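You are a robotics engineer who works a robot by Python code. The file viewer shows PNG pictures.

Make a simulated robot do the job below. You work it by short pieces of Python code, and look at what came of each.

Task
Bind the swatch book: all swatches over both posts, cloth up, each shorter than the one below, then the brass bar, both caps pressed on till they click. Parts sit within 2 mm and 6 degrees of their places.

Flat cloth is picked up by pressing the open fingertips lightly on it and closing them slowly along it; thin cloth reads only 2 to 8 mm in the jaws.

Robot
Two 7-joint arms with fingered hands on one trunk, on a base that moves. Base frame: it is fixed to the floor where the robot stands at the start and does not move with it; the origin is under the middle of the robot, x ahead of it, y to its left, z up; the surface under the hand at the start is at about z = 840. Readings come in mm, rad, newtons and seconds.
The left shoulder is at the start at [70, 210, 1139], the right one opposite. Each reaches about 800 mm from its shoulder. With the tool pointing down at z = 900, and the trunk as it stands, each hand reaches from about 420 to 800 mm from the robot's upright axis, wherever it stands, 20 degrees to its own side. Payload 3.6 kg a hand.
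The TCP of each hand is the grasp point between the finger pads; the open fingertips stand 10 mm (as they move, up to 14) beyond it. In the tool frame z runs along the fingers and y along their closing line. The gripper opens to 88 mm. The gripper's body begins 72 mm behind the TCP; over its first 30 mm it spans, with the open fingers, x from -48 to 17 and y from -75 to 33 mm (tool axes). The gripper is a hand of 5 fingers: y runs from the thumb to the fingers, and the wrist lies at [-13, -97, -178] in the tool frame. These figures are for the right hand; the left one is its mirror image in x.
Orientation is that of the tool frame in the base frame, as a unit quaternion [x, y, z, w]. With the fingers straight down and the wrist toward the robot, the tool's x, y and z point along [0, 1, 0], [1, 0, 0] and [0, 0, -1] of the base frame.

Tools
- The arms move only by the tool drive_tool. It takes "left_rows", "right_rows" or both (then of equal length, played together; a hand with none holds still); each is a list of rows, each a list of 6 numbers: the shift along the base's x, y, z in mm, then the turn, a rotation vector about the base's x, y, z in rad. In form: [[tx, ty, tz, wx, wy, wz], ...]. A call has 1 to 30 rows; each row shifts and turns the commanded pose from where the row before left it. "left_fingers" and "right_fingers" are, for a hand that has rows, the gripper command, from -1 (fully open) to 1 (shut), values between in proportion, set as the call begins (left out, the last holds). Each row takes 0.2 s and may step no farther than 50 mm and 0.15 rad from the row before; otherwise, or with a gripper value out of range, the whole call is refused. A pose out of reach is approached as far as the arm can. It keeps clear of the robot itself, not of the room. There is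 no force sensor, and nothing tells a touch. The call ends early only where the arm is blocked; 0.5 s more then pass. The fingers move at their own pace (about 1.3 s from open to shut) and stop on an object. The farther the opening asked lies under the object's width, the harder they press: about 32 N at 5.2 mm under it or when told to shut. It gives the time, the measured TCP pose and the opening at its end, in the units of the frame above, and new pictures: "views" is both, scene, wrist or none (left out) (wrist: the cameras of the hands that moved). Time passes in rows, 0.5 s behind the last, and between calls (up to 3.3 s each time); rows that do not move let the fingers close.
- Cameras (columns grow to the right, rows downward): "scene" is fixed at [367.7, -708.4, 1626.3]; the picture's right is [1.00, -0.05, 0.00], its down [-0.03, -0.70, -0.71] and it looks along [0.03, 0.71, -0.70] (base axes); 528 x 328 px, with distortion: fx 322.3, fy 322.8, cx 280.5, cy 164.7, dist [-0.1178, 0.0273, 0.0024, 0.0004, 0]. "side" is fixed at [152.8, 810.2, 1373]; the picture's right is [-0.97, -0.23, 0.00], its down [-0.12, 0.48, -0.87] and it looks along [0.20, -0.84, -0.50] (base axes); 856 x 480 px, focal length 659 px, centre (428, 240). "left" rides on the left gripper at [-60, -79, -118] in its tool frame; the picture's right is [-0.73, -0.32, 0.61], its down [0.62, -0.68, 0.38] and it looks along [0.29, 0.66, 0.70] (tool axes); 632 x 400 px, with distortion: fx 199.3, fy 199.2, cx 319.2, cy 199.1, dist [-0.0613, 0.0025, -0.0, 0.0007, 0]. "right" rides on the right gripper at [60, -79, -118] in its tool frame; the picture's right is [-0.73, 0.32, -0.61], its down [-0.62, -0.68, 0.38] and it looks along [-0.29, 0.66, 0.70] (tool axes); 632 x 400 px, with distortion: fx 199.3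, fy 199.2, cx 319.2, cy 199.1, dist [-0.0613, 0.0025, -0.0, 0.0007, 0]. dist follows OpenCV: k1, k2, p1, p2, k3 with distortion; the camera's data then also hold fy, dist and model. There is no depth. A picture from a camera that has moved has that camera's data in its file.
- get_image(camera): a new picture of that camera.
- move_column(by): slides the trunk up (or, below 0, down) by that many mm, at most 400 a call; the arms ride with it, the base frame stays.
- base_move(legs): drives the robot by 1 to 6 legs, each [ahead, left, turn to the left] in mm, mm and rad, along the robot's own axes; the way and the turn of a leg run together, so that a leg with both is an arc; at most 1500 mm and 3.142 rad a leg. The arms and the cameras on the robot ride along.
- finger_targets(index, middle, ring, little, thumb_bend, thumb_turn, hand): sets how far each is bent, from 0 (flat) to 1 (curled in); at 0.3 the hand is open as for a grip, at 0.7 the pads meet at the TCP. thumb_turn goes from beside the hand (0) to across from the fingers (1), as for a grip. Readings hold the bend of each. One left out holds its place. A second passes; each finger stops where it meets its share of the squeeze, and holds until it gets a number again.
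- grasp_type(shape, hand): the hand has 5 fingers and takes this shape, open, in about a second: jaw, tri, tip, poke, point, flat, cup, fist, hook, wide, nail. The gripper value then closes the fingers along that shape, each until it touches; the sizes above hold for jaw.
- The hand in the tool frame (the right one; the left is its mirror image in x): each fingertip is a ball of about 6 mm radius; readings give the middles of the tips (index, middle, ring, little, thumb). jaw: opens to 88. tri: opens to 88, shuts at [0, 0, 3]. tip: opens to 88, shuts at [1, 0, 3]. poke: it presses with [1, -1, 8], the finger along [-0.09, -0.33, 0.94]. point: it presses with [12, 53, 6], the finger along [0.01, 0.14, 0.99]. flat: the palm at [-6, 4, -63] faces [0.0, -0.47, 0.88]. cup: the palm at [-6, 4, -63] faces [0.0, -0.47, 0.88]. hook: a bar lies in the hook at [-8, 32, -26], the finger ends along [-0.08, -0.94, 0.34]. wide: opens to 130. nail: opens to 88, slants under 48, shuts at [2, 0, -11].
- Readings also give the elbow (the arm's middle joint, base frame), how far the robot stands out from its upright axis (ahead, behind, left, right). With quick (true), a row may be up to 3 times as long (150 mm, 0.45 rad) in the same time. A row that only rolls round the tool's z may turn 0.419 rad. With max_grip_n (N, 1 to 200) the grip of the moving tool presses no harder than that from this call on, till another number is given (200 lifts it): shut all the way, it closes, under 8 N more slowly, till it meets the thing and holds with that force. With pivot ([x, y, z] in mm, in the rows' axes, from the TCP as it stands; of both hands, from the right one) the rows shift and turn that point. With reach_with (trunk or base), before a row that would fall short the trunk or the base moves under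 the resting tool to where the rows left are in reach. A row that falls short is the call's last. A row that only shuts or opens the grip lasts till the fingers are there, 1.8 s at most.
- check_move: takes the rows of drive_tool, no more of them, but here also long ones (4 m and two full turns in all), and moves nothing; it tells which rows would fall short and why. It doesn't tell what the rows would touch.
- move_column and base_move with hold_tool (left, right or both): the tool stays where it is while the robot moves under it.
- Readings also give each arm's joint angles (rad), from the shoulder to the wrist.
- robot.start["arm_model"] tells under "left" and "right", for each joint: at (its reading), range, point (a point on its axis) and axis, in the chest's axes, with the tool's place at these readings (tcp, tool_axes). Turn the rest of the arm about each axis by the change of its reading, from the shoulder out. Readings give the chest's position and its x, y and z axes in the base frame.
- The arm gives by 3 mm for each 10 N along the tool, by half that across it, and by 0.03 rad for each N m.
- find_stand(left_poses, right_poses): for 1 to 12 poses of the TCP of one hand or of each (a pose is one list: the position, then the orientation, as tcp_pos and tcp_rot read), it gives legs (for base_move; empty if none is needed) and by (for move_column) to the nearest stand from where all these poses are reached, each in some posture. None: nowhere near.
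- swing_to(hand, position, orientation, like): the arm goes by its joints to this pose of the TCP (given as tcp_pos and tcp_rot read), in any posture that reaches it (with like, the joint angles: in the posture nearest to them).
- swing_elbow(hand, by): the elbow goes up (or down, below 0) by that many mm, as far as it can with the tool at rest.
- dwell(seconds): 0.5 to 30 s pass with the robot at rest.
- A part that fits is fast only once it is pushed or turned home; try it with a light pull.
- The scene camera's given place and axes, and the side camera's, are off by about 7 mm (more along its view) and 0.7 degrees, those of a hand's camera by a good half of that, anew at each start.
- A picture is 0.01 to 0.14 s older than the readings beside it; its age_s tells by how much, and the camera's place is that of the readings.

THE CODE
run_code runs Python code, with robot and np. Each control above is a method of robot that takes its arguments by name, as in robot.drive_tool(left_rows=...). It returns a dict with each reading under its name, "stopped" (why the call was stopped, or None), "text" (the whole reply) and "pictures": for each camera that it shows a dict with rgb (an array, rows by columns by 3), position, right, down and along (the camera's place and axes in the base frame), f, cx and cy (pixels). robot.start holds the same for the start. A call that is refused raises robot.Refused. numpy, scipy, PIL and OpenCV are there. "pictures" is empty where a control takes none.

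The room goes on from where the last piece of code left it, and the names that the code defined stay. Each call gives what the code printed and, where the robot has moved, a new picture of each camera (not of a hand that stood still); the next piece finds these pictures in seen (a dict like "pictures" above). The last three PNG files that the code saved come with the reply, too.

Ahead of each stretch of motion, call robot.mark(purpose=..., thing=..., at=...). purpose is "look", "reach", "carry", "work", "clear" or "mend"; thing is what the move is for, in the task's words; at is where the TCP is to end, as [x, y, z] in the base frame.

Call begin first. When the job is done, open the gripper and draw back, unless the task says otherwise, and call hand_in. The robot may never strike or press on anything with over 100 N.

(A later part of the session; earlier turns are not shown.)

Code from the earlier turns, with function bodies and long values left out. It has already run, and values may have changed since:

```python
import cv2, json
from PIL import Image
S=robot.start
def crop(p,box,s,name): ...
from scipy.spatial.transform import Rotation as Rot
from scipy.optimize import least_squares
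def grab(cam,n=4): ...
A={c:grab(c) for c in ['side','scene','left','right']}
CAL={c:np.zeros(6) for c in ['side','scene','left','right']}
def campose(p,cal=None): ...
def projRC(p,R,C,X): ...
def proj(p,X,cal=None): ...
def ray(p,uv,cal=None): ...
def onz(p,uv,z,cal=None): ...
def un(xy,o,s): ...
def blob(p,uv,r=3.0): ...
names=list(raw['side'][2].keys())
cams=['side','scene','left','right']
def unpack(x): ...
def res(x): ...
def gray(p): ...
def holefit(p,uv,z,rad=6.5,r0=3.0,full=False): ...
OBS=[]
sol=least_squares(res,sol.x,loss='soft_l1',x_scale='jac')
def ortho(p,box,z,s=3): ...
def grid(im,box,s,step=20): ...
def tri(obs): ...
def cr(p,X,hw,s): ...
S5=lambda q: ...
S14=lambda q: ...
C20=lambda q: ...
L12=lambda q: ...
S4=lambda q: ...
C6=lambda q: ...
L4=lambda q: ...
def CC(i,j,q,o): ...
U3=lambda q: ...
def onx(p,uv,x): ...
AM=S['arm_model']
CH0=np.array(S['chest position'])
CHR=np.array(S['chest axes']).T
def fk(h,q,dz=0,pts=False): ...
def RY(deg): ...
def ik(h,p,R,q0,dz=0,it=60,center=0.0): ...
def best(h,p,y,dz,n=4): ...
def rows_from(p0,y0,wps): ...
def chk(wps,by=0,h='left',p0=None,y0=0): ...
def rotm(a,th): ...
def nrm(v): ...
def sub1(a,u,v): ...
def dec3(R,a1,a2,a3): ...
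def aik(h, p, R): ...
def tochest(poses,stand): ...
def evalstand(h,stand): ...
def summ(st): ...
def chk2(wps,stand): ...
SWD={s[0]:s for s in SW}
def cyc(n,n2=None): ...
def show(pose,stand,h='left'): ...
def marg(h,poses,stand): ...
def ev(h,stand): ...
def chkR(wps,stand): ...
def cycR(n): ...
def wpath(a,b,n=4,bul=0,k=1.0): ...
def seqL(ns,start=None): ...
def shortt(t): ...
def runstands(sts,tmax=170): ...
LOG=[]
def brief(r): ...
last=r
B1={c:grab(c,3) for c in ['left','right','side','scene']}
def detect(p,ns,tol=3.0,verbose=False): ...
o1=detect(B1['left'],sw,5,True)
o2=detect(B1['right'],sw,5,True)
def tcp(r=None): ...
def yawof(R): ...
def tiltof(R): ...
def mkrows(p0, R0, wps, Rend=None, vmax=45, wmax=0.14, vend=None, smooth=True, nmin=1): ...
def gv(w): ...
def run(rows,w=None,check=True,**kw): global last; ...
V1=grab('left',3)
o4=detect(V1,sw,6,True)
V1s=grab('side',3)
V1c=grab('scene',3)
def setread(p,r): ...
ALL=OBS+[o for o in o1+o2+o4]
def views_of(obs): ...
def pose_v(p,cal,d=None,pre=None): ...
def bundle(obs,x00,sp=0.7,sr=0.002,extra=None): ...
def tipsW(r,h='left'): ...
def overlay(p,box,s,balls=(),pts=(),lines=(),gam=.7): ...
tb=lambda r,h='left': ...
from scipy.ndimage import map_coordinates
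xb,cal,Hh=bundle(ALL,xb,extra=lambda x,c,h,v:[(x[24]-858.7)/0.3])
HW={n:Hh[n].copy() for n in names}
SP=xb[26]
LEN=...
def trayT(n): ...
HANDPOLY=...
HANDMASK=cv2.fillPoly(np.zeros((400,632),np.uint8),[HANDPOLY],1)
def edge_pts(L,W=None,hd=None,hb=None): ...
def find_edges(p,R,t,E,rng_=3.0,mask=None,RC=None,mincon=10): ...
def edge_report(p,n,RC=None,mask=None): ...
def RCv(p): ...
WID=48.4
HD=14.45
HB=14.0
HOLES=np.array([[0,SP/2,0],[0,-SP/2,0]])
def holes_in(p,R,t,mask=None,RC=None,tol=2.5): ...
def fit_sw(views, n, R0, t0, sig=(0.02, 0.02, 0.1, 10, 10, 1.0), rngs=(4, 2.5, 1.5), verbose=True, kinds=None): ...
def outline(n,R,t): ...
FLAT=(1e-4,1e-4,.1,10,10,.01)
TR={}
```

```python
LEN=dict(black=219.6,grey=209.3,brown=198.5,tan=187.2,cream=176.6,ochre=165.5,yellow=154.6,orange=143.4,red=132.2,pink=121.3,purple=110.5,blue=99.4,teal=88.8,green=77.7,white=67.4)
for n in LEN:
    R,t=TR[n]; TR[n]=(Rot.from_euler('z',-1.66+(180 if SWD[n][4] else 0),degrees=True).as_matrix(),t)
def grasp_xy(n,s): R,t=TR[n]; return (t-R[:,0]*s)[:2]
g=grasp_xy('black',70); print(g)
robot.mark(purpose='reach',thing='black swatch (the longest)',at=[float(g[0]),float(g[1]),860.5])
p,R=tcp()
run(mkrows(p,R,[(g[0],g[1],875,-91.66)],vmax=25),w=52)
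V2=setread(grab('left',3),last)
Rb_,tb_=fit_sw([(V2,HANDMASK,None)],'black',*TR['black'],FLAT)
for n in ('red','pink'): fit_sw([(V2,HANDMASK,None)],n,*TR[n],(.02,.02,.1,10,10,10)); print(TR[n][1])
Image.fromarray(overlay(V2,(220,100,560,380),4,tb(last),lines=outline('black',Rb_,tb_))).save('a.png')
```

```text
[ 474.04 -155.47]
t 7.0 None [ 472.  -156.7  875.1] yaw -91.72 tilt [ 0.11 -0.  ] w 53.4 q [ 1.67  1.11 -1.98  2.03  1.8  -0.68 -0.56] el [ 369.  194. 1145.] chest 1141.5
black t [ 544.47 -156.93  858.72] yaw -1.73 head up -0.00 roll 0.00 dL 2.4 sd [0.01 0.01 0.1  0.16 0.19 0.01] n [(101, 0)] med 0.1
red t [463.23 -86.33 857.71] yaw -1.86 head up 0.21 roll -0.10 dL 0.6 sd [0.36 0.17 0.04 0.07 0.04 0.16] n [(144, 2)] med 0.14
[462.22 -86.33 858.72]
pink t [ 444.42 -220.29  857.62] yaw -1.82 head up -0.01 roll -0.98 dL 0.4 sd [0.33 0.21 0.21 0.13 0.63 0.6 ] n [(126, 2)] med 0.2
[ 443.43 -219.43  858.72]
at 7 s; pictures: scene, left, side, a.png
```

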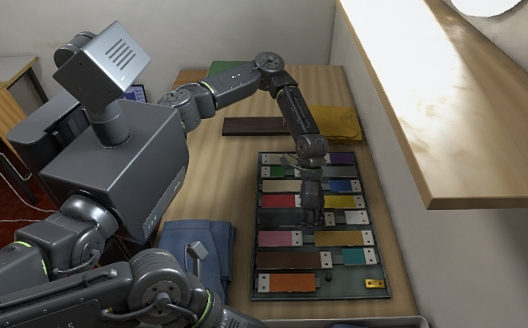

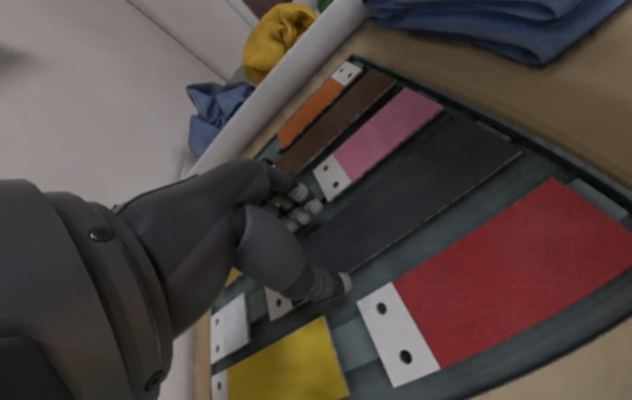

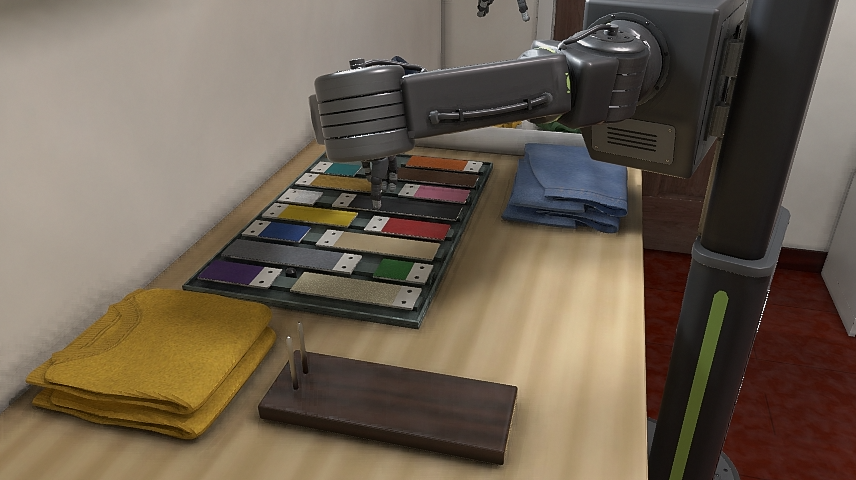

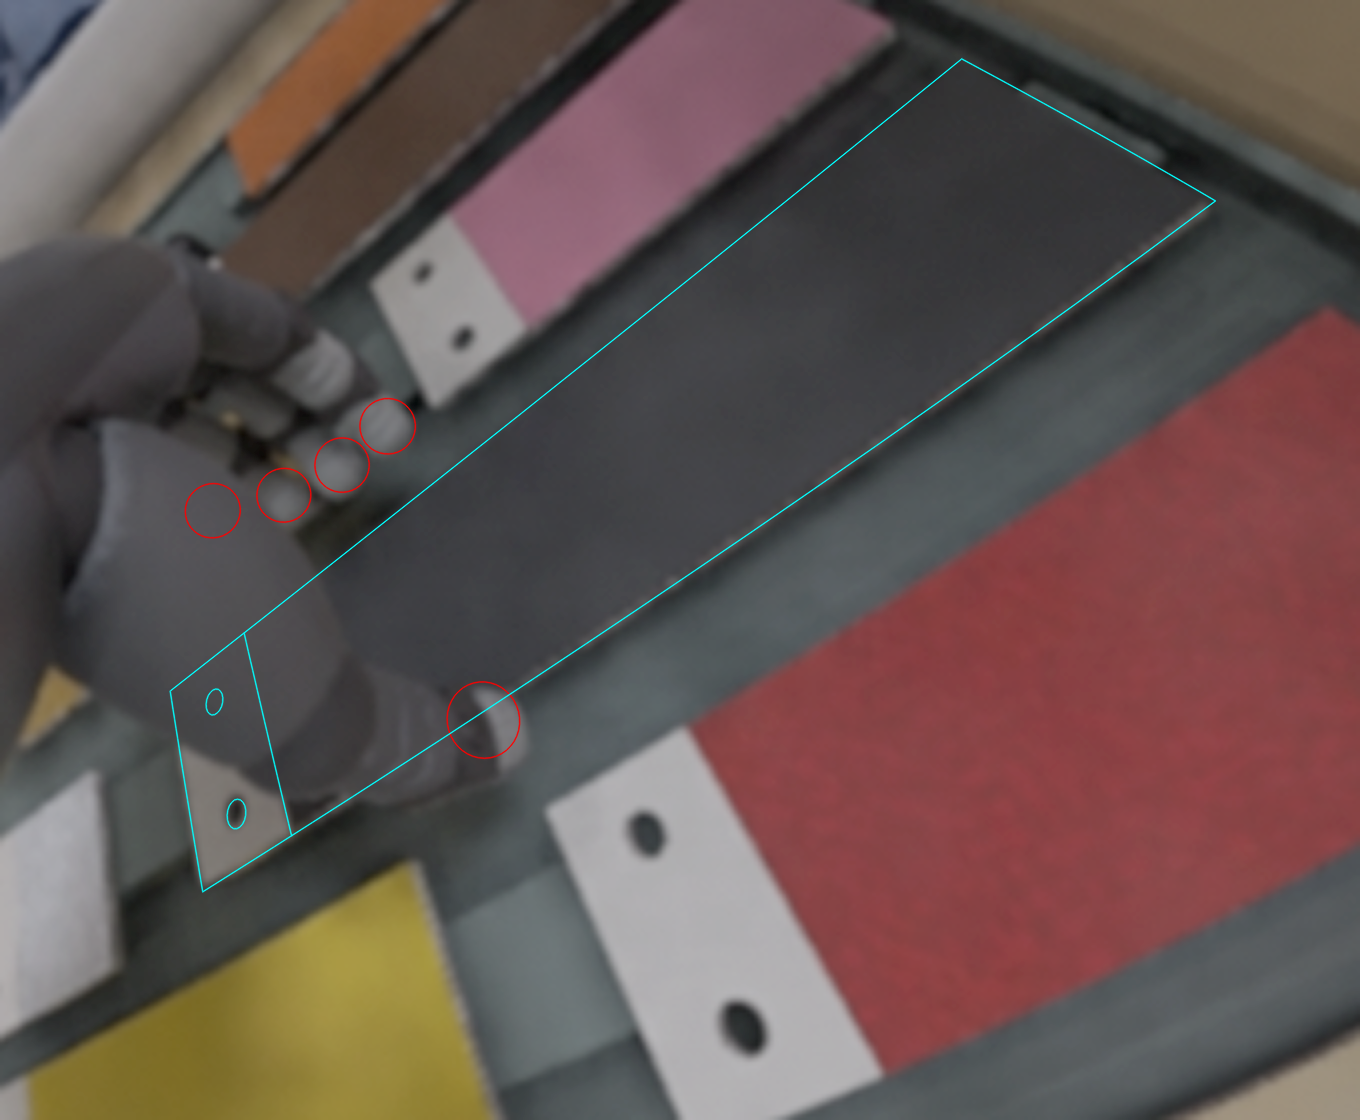

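```python
p,R=tcp()
run(mkrows(p,R,[(474.5,-155.5,868,-91.66),(474.7,-155.4,860,-91.66)],vmax=8))
V3=setread(grab('left',3),last)
Rb_,tb_=fit_sw([(V3,HANDMASK,None)],'black',*TR['black'],(.02,.02,.1,10,10,10))
for n in ('red','pink'): fit_sw([(V3,HANDMASK,None)],n,*TR[n],(.02,.02,.1,10,10,10)); print(TR[n][1])
print(tipsW(last))
Image.fromarray(overlay(V3,(240,150,420,340),7,tb(last),lines=outline('black',Rb_,tb_))).save('a.png')
V3s=grab('side',3)
Image.fromarray(overlay(V3s,(340,175,420,235),16,tb(last),lines=outline('black',*TR['black']))).save('b.png')
```

```text
t 8.1 None [ 474.5 -152.8  860.3] yaw -91.72 tilt [0.12 0.11] w 53.6 q [ 1.63  1.1  -1.99  2.01  1.8  -0.65 -0.59] el [ 372.  195. 1142.] chest 1141.5
black t [ 543.41 -155.06  858.69] yaw -1.19 head up 0.11 roll 0.79 dL 0.3 sd [0.54 0.43 0.23 0.76 0.38 0.61] n [(75, 1)] med 0.32
red t [463.5  -86.25 856.65] yaw -1.89 head up 0.25 roll -0.24 dL 0.6 sd [0.36 0.14 0.04 0.07 0.04 0.15] n [(135, 2)] med 0.16
[462.22 -86.33 858.72]
pink t [ 444.58 -220.05  856.92] yaw -1.77 head up 0.05 roll -0.86 dL 0.4 sd [0.29 0.19 0.21 0.12 0.59 0.49] n [(123, 2)] med 0.23
[ 443.43 -219.43  858.72]
[[ 468.52 -185.03  856.65]
 [ 482.42 -185.25  856.72]
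 [ 496.9  -186.49  860.59]
 [ 509.77 -188.49  869.96]
 [ 475.97 -120.42  857.36]]
at 8 s; pictures: scene, left, side, a.png, b.png
```

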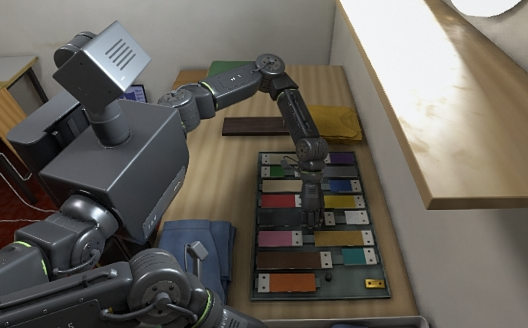

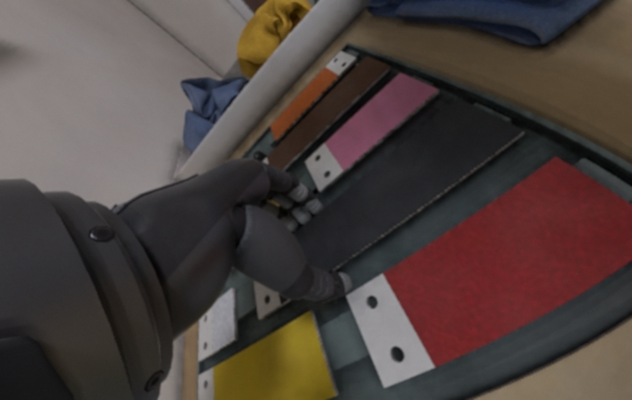

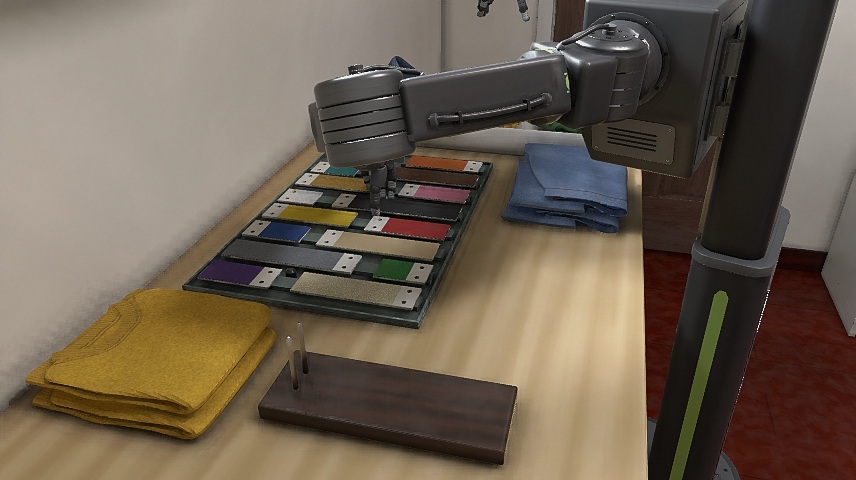

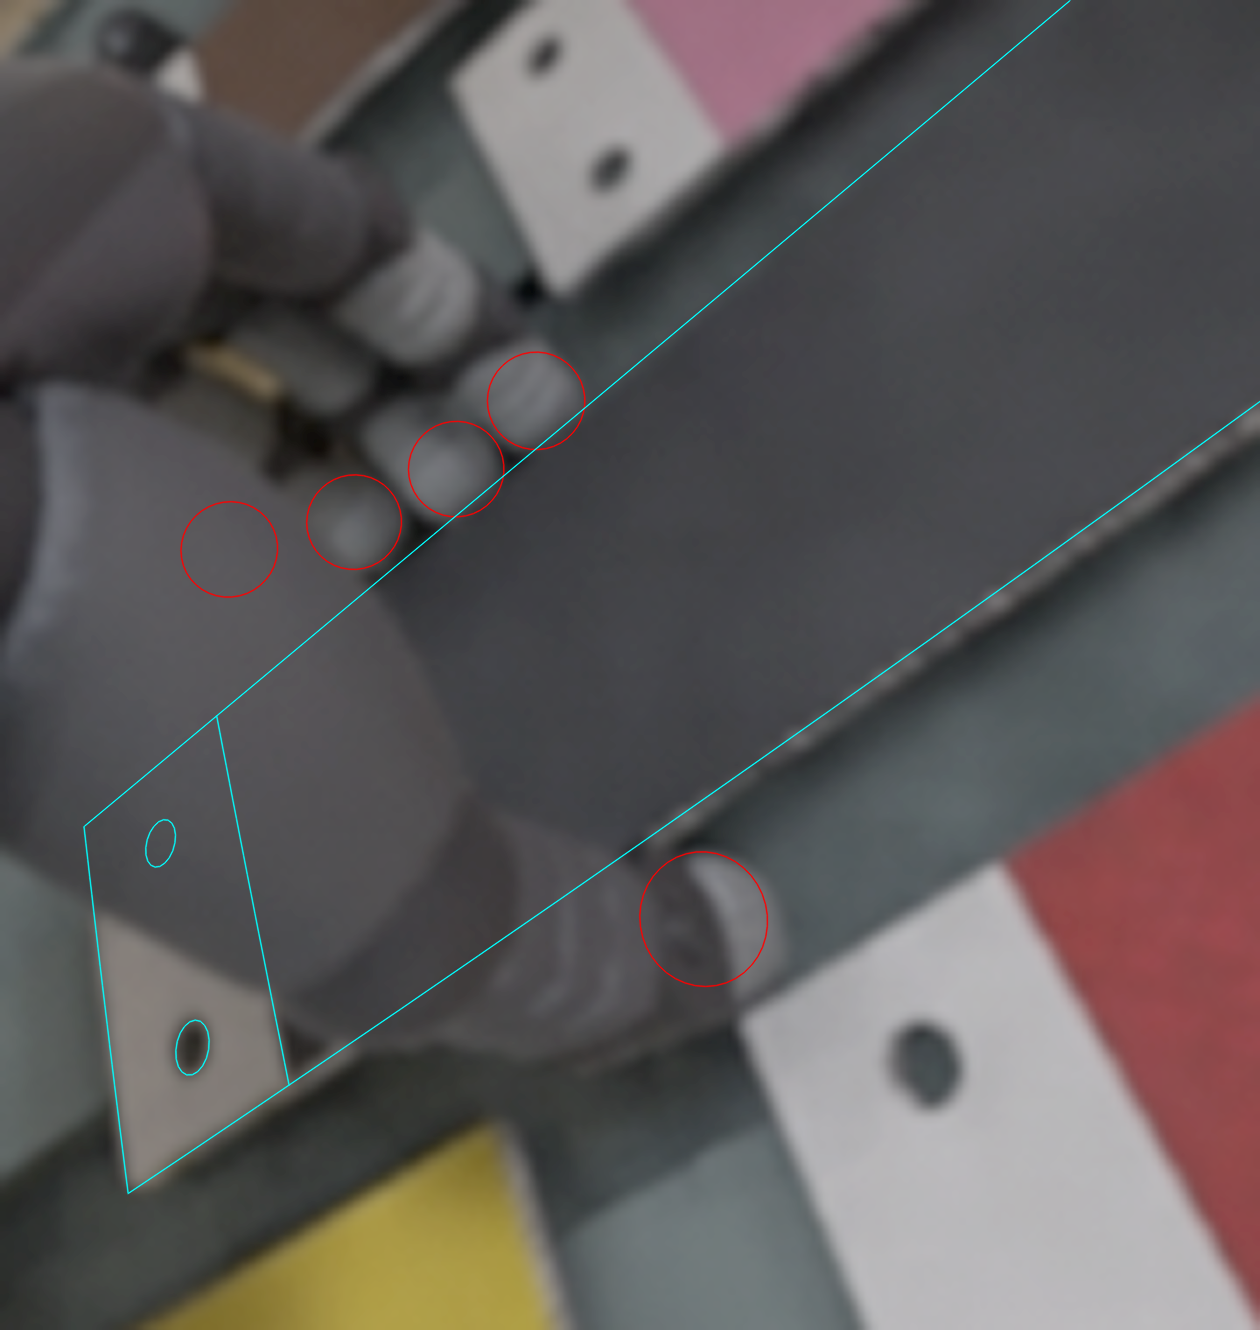

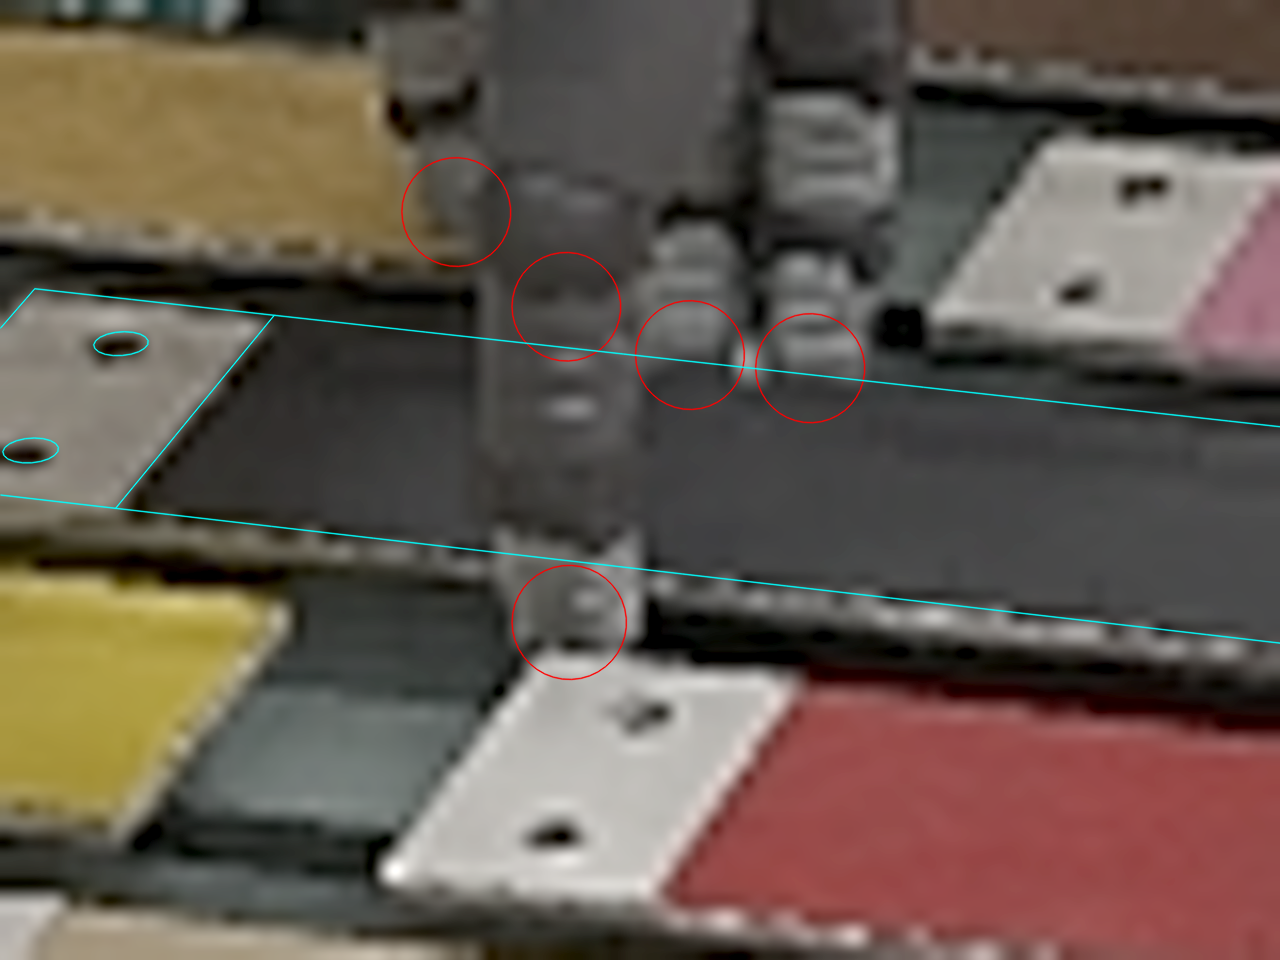

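```python
p0,R0_=tcp(S); pa=A['left']; Rc=np.array([pa['right'],pa['down'],pa['along']]).T
MNT_R=R0_.T@Rc; MNT_t=R0_.T@(pa['position']-p0); print(MNT_t,MNT_R.T.round(4).tolist())
def tcp_of(p):
    Rc=np.array([p['right'],p['down'],p['along']]).T; U,_,Vt=np.linalg.svd(Rc@MNT_R.T); R=U@Vt
    return p['position']-R@MNT_t,R
def fkw(r):
    m=AM['left']; t,Rt=fk('left',r['left_joint angles']); t=CHR.T@(t-CH0); Rt=CHR.T@Rt
    Cr=np.array(r['chest axes']).T; return Cr@t+r['chest position'],Cr@Rt
for v in (A['left'],B1['left'],V1,V2,V3):
    t,R=tcp_of(v); print(v['r']['t'],t,np.array(v['r']['left_tcp_pos']),fkw(v['r'])[0],v['r']['chest position'],v['r']['robot x, y, heading'],'%.2f %.2f'%(yawof(R),yawof(tcp(v['r'])[1])))
Vn=grab('left',2); print(tcp_of(Vn)[0])
print(open('now.json').read()[:1500])
for v in (V2,V3):
    ALL+=detect(v,['red','pink','yellow','white','orange'],4)
xb,cal,Hh=bundle(ALL,xb)
```

```text
[ -59.3   -79.33 -117.68] [[-0.7277, -0.3202, 0.6067], [0.6214, -0.6822, 0.3854], [0.2905, 0.6574, 0.6952]]
0.0 [ 548.5  149.7 1083. ] [ 548.5  149.7 1083. ] [ 545.11  148.39 1084.5 ] [1.8, -1.1, 1139.4] [0.0, 3.0, -0.002] 0.00 0.00
2.0 [ 570.51 -214.94 1082.97] [ 570.7 -214.9 1082.8] [ 568.37 -213.31 1083.9 ] [5.5, -187.1, 1138.7] [5.1, -185.1, -0.317] -18.32 -18.14
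5.0 [ 460.93 -152.49  925.61] [ 463.2 -152.3  924.6] [ 459.74 -152.49  926.89] [5.2, -186.1, 1141.2] [5.2, -185.1, -0.317] -92.35 -92.18
7.0 [ 471.5  -156.05  876.02] [ 472.  -156.7  875.1] [ 469.37 -156.66  877.33] [5.2, -186.2, 1141.5] [5.2, -185.1, -0.317] -91.83 -91.72
8.1 [ 473.65 -152.93  860.72] [ 474.5 -152.8  860.3] [ 471.89 -153.02  862.62] [5.2, -186.2, 1141.5] [5.2, -185.1, -0.317] -91.85 -91.72
[ 473.65 -152.93  860.72]
{"scene": "pics/381_scene", "right": "pics/381_right", "left": "pics/381_left", "side": "pics/381_side"}
rms 0.0930964407820171 z,zb,sp [859.22 856.4   26.99] +- [2.08 2.1  0.08] pre [ 1.33 -0.37] -0.07717058053170722
side [-0.09 -0.29  0.65] [-2.46  1.73 -3.73] +- [2.68 1.94 3.04]
scene [ 0.17  0.18 -0.5 ] [ 3.4   0.07 -4.59] +- [2.36 2.   2.69]
left [ 0.12  0.12 -0.17] [-0.04 -2.08  1.61] +- [1.28 1.06 1.52]
right [-0.18  0.09 -0.11] [1.17 1.35 2.33] +- [1.67 1.44 1.82]
  view right 0.0 [-0.04 -0.    0.01] [ 0.16  0.03 -0.12]
  view left 0.0 [ 0.06 -0.02 -0.07] [-0.09 -0.05 -0.22]
  view left 2.0 [-0.07 -0.02  0.09] [ 0.28  0.15 -0.31]
  view right 2.0 [ 0.02  0.01 -0.01] [-0.22 -0.14  0.1 ]
  view left 5.0 [ 0.04  0.04 -0.01] [ 0.41 -0.01 -0.05]
  view left 7.0 [-0.03 -0.01 -0.02] [-0.23  0.03 -0.01]
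  view left 8.1 [0.06 0.   0.02] [-0.46 -0.04  1.02]
at 8 s; pictures: none, as the robot has not moved
```

```python
MNT_t=np.array([-59.8,-79.2,-118.0])
run([[0,-0.5,-1.5,0,0,0]],check=False)
run([[0,0,0,0,0,0]],w=43,max_grip_n=12,check=False)
print(last['left_fingertips'],last['left_bend'])
V4=setread(grab('left',4),last); print(tcp_of(V4)[0])
Rb_,tb_=fit_sw([(V4,HANDMASK,None)],'black',*TR['black'],(.02,.02,.1,10,10,10))
for n in ('red','pink'): fit_sw([(V4,HANDMASK,None)],n,*TR[n],(.02,.02,.1,10,10,10)); print(TR[n][1])
Image.fromarray(overlay(V4,(240,150,420,340),7,tb(last),lines=outline('black',Rb_,tb_))).save('a.png')
V4s=grab('side',3)
Image.fromarray(overlay(V4s,(320,175,480,235),9,tb(last),lines=outline('black',Rb_,tb_))).save('b.png')
```

```text
t 8.5 None [ 474.6 -154.1  861. ] yaw -91.72 tilt [ 0.11 -0.  ] w 53.6 q [ 1.63  1.1  -1.99  2.01  1.8  -0.65 -0.58] el [ 372.  192. 1139.] chest 1141.5
t 9.7 None [ 474.6 -154.2  861.1] yaw -91.72 tilt [ 0.11 -0.  ] w 41.9 q [ 1.63  1.1  -1.99  2.01  1.8  -0.65 -0.58] el [ 372.  192. 1139.] chest 1141.5
[[-5.2, 27.0, 3.9], [8.6, 27.4, 4.4], [23.1, 26.0, 0.7], [36.0, 22.8, -10.1], [-0.2, -28.8, 3.3]] [0.5, 0.51, 0.52, 0.56, 0.52, 1.0]
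[ 474.3  -153.83  860.64]
black t [ 544.16 -150.9   859.26] yaw 0.40 head up -0.25 roll 0.69 dL 0.1 sd [0.42 0.27 0.16 0.6  0.29 0.49] n [(81, 1)] med 0.17
red t [463.73 -86.01 857.75] yaw -1.89 head up 0.18 roll -0.04 dL 0.7 sd [0.35 0.14 0.04 0.07 0.04 0.14] n [(135, 2)] med 0.14
[462.22 -86.33 858.72]
pink t [ 444.78 -219.88  857.75] yaw -2.06 head up -0.24 roll -0.76 dL 0.2 sd [0.27 0.18 0.21 0.11 0.56 0.47] n [(130, 2)] med 0.2
[ 443.43 -219.43  858.72]
at 10 s; pictures: scene, left, side, a.png, b.png
```

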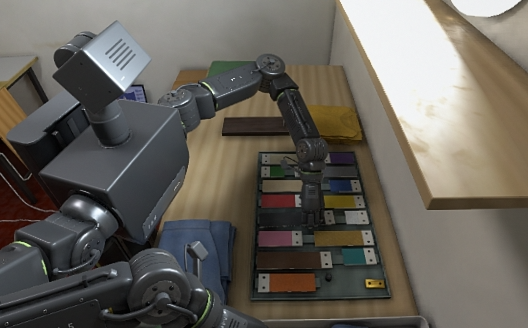

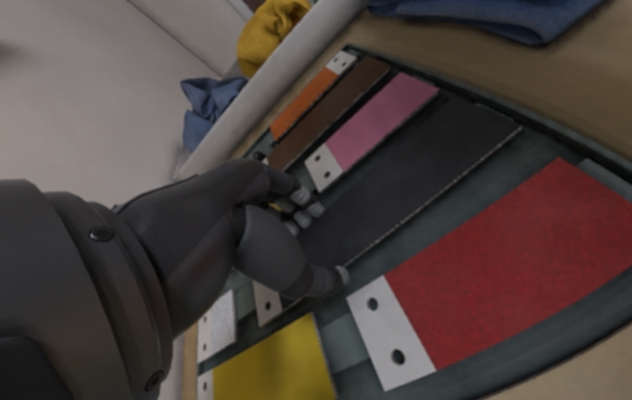

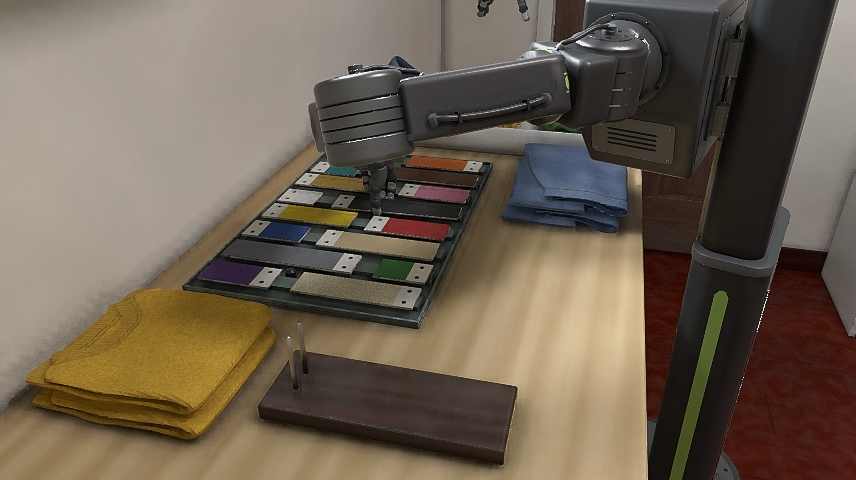

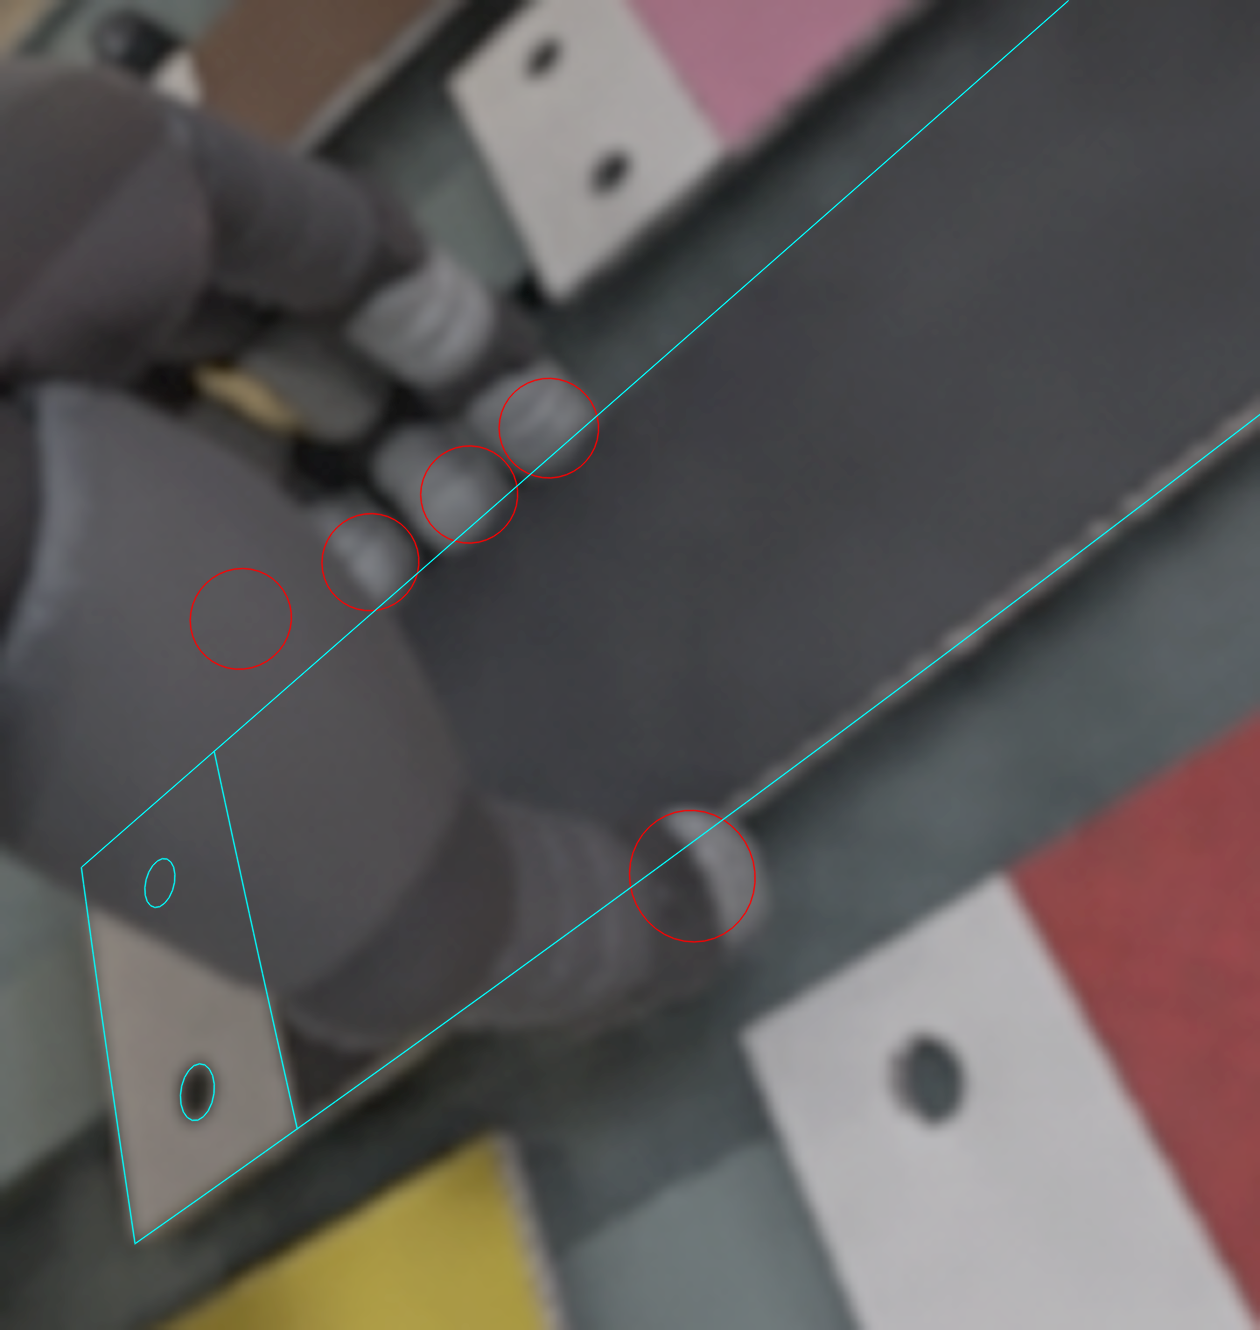

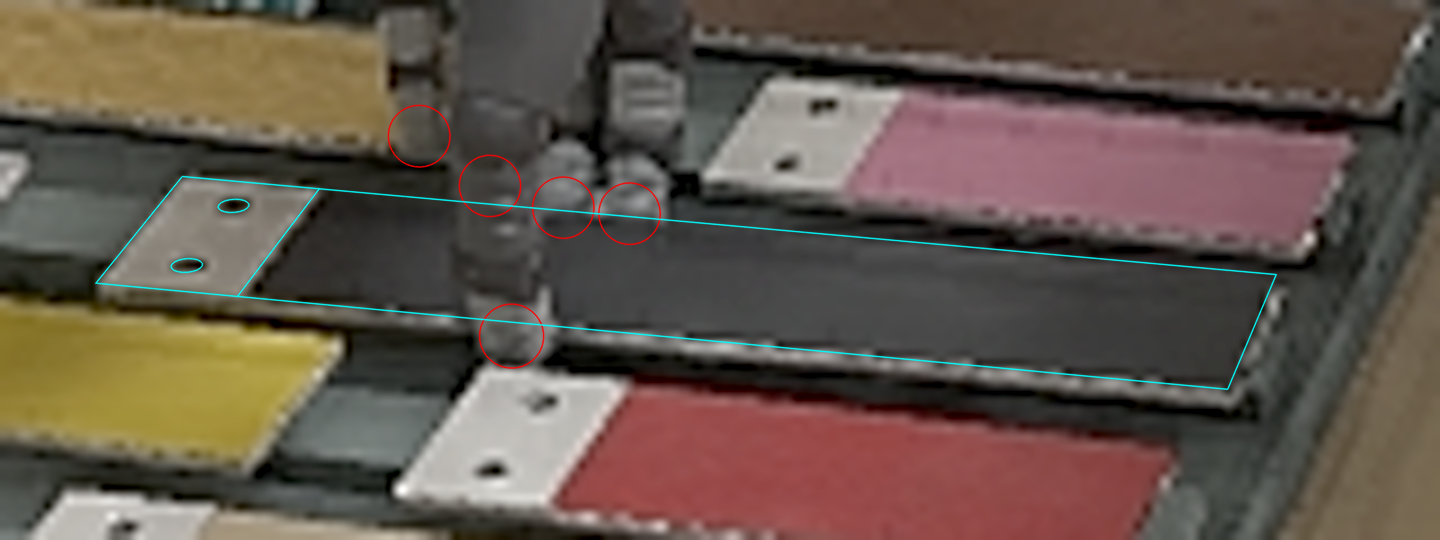

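```python
robot.mark(purpose='carry',thing='black swatch onto both posts',at=[362,296,878])
last=robot.move_column(by=115); LOG.append(last); brief(last)
print(last['left_fingertips'])
V5=setread(grab('left',4),last); V5s=grab('side',3); print(tcp_of(V5)[0])
def inhand(v,R,t): p,Rt=tcp_of(v); return Rt.T@R,Rt.T@(t-p)
def inworld(v,Rh,th): p,Rt=tcp_of(v); return Rt@Rh,Rt@th+p
H4=inhand(V4,Rb_,tb_)
R5_,t5=fit_sw([(V5,HANDMASK,None)],'black',*inworld(V5,*H4),(.03,.03,.03,2,2,2))
H5=inhand(V5,R5_,t5); print(H4[1],H5[1])
Image.fromarray(overlay(V5,(220,80,560,350),4,tb(last),lines=outline('black',R5_,t5))).save('a.png')
```

```text
t 11.7 stopped None L [475.0, -154.6, 973.8] [1.0, -0.015, -0.001, -0.001] w 43.4 q [ 1.67  1.1  -2.02  2.01  1.81 -0.64 -0.59] elbow [373.9, 191.2, 1257.3] chest [6.5, -185.1, 1252.9] base [5.2, -185.1, -0.317]
[[-5.2, 27.0, 3.9], [8.6, 27.4, 4.4], [23.1, 26.0, 0.7], [36.0, 22.8, -10.1], [0.4, -31.2, 1.8]]
[ 474.82 -154.06  973.83]
black t [ 545.19 -149.73  974.29] yaw 2.06 head up 3.66 roll 0.21 dL 10.5 sd [0.92 0.35 0.25 1.38 0.72 1.15] n [(94, 1)] med 0.38
[69.73 -5.2   1.4 ] [70.19 -6.62 -0.49]
at 12 s; pictures: scene, right, left, side, a.png
```

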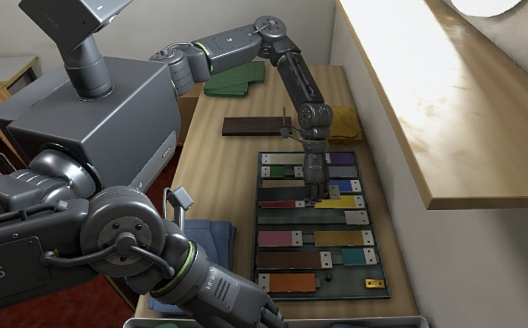

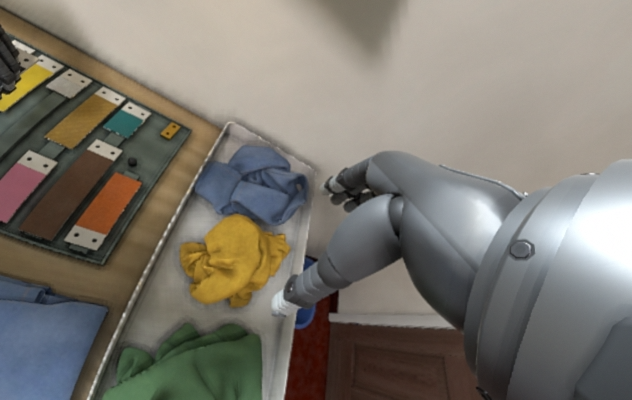

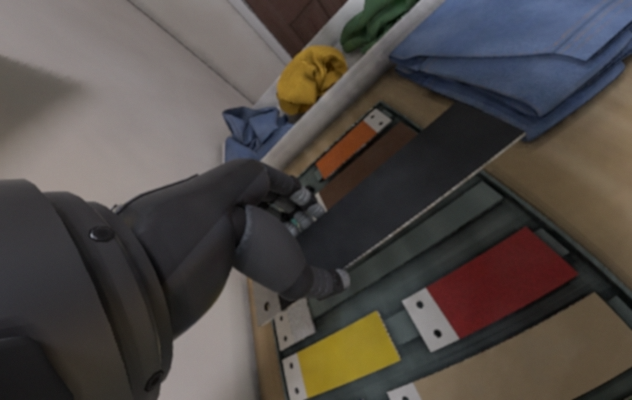

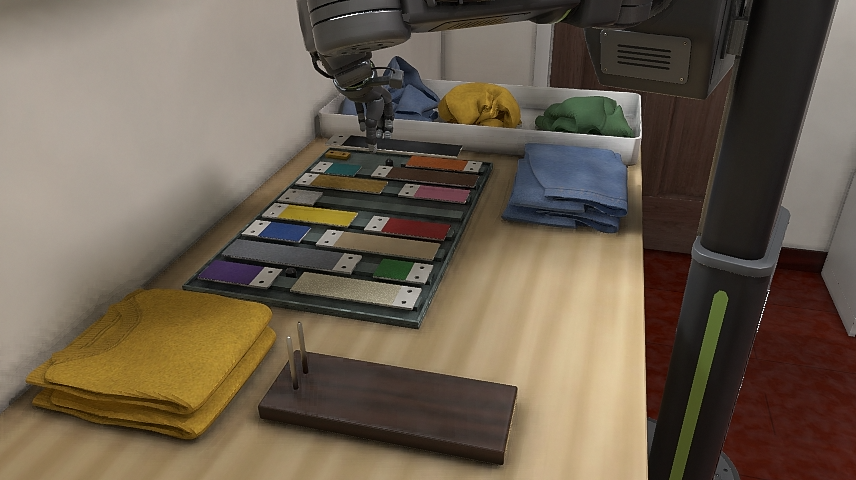

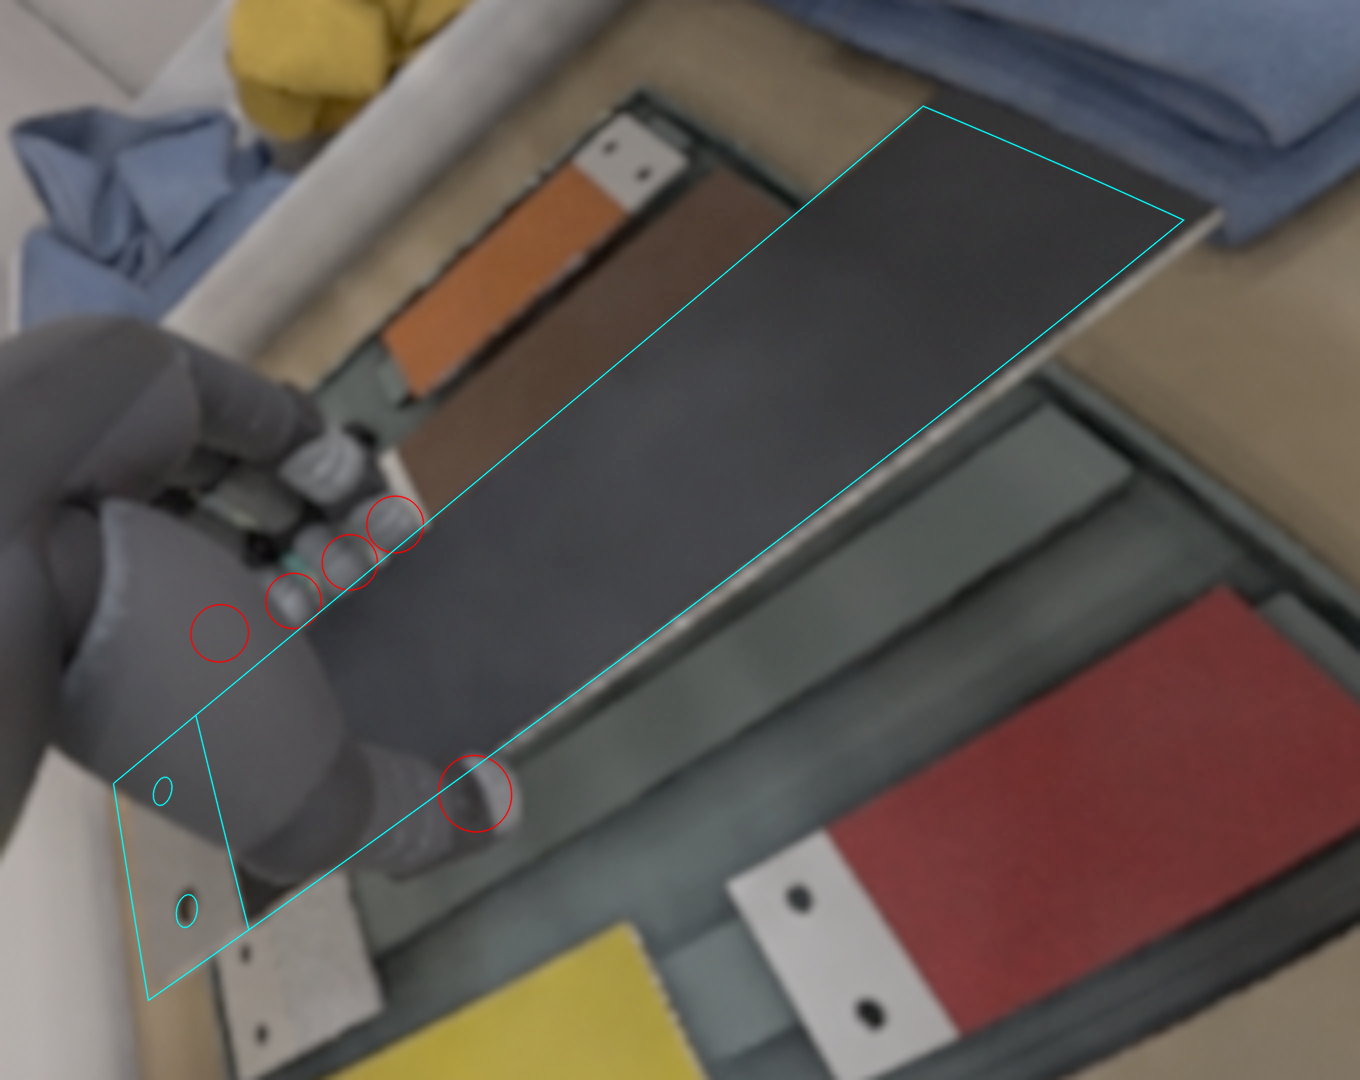

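```python
def find_edges(p,R,t,E,rng_=3.0,mask=None,RC=None,mincon=10):
    RC=RC or campose(p); pr=lambda X:projRC(p,*RC,X)
    X=np.c_[E[:,:2],np.zeros(len(E))]@R.T+t; Tn=np.c_[-E[:,3],E[:,2],np.zeros(len(E))]@R.T; No=np.c_[E[:,2:4],np.zeros(len(E))]@R.T
    u=pr(X); tg=nrm(pr(X+Tn)-u); n=np.c_[tg[:,1],-tg[:,0]]; n*=np.sign(((pr(X+No)-u)*n).sum(1))[:,None]
    im=p['avg'] if 'avg' in p else p['rgb'].astype(np.float32); h,w=im.shape[:2]
    s=np.arange(-rng_-2.5,rng_+2.51,.25); out=np.full((len(E),2),np.nan); con=np.zeros(len(E))
    cosang=nrm(X-RC[1])@RC[0][:,2]; near=((RC[1]-X)*No).sum(1)>0
    Pa=u[:,None,:]+s[None,:,None]*n[:,None,:]
    V=np.mean([np.stack([map_coordinates(im[...,c],[Pa[...,1]+k*tg[:,1:2],Pa[...,0]+k*tg[:,0:1]],order=1) for c in range(3)],-1) for k in (-1.5,-.5,.5,1.5)],0)
    sg=s[2:-2]; m=np.abs(sg)<=rng_
    for i in range(len(E)):
        P_=Pa[i]
        if cosang[i]<.4 or P_.min()<2 or P_[:,0].max()>w-3 or P_[:,1].max()>h-3: continue
        if mask is not None and mask[P_[6:-6,1].astype(int),P_[6:-6,0].astype(int)].any(): continue
        v=V[i]; dv=v[4:]-v[:-4]; g=np.linalg.norm(dv,axis=1)
        pk=np.where((g[1:-1]>=g[:-2])&(g[1:-1]>g[2:])&m[1:-1])[0]+1
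        if not len(pk): continue
        gm=g[pk].max()
        if gm*2<mincon: continue
        pk=pk[(g[pk]>(.4 if near[i] else .6)*gm)&(g[pk]*2>=mincon)]
        k=pk[0] if E[i,4]!=3 else pk[g[pk].argmax()]
        gp=np.clip(dv@dv[k]/g[k],0,None)
        lo,hi=max(k-5,0),min(k+6,len(g)); ww=np.clip(gp[lo:hi]-.5*g[k],0,None)
        out[i]=u[i]+n[i]*(ww*sg[lo:hi]).sum()/ww.sum(); con[i]=g[k]
    return out,n,con,near
NB=0.3
def fit_sw(views,n,R0,t0,sig=(.02,.02,.1,10,10,1.),rngs=(5,3,2,1.5),verbose=True,kinds=None,sL=.15,start=None,extra=None):
    x=np.zeros(7); L=LEN[n]; sig=np.r_[sig,sL]
    if start is not None: x[:3]=Rot.from_matrix(start[0]@R0.T).as_rotvec(); x[3:6]=start[1]-t0
    pose=lambda x:(Rot.from_rotvec(x[:3]).as_matrix()@R0,t0+x[3:6])
    for rg0 in rngs:
        R,t=pose(x); D=[]
        for p,mk,RC in views:
            rg=rg0*(1 if p['name']!='scene' else .6)
            RC=RC or campose(p); E=edge_pts(L); E2=E.copy(); E2[E[:,4]==4,0]-=x[6]
            uv,nn,con,near=find_edges(p,R,t,E2,rg,mk,RC); ok=np.isfinite(uv[:,0])
            if kinds is not None: ok&=np.isin(E[:,4],kinds)
            if n=='white': ok&=E[:,4]!=3
            cl=np.isin(E[:,4],(0,1,4))
            s=np.where(near&cl,1.0,np.where(near&(E[:,4]!=3),1.2,.4))*np.clip(20/np.maximum(con,1),1,3)*(1 if p['name']=='left' else 1.5)
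            E=E.copy(); E[:,:2]+=E[:,2:4]*np.where(near&(E[:,4]!=3),NB,0)[:,None]
            D.append((p,RC,E[ok],uv[ok],nn[ok],s[ok],holes_in(p,R,t,mk,RC,rg)))
        def fd(x):
            R,t=pose(x); r=[]
            for p,RC,E,uv,nn,s,hs in D:
                X=np.c_[E[:,0]-x[6]*(E[:,4]==4),E[:,1],np.zeros(len(E))]@R.T+t
                r.append(((projRC(p,*RC,X)-uv)*nn).sum(1)/s)
                for i,u in hs: r.append((projRC(p,*RC,R@HOLES[i]+t)-u)/.15)
            return np.concatenate(r)
        c=max(1,rg0/1.5)
        def f(x):
            r=fd(x); r=np.sign(r)*c*np.sqrt(np.log1p((r/c)**2))
            return np.r_[x/sig,r,extra(*pose(x)) if extra else []]
        so=least_squares(f,x,x_scale=[.01,.01,.01,1,1,1,1]); x=so.x
    R,t=pose(x); sd_=np.sqrt(np.diag(np.linalg.inv(so.jac.T@so.jac)))
    if verbose: print(n,'t',t,'yaw %.2f'%np.degrees(np.arctan2(R[1,0],R[0,0])),'head up %.2f roll %.2f'%(np.degrees(np.arcsin(R[2,0])),np.degrees(np.arcsin(R[2,1]))),'sd',np.r_[np.degrees(sd_[:3]),sd_[3:6]],'n',[(len(d[2]),len(d[6])) for d in D],'med',np.median(np.abs(fd(x))).round(2))
    return R,t
SG=(.05,.05,.05,3,3,3)
print('on rib'); Rb_,tb_=fit_sw([(V4,HANDMASK,None)],'black',*TR['black'],(.03,.03,.1,10,10,10),start=(Rb_,tb_))
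fit_sw([(V4,HANDMASK,None),(V4s,None,None)],'black',*TR['black'],(.03,.03,.1,10,10,10),start=(Rb_,tb_))
print('lifted')
R5_,t5=fit_sw([(V5,HANDMASK,None)],'black',*inworld(V5,*H4),SG,(7,5,3,2,1.5))
R6_,t6=fit_sw([(V5,HANDMASK,None),(V5s,None,None)],'black',*inworld(V5,*H4),SG,start=(R5_,t5))
Image.fromarray(overlay(V5,(220,80,560,350),4,tb(last),lines=outline('black',R6_,t6))).save('a.png')
Image.fromarray(overlay(V5s,(320,120,480,170),9,tb(last),lines=outline('black',R6_,t6))).save('b.png')
crop(V5s,(320,120,480,170),9,'c.png')
```

```text
on rib
black t [ 543.12 -150.86  859.89] yaw 1.08 head up 0.44 roll 2.26 sd [0.37 0.27 0.16 0.45 0.28 0.37] n [(108, 1)] med 0.33
black t [ 543.62 -150.92  859.51] yaw 0.99 head up 0.10 roll 1.71 sd [0.24 0.1  0.11 0.17 0.24 0.17] n [(109, 1), (199, 2)] med 0.27
lifted
black t [ 544.09 -149.2   979.09] yaw 0.85 head up 3.18 roll 2.35 sd [0.52 0.4  0.23 0.72 0.37 0.51] n [(111, 0)] med 0.17
black t [ 545.23 -152.83  972.41] yaw -0.39 head up 0.79 roll 1.19 sd [0.27 0.12 0.14 0.18 0.35 0.24] n [(103, 1), (208, 2)] med 0.24
at 12 s; pictures: a.png, b.png, c.png
```

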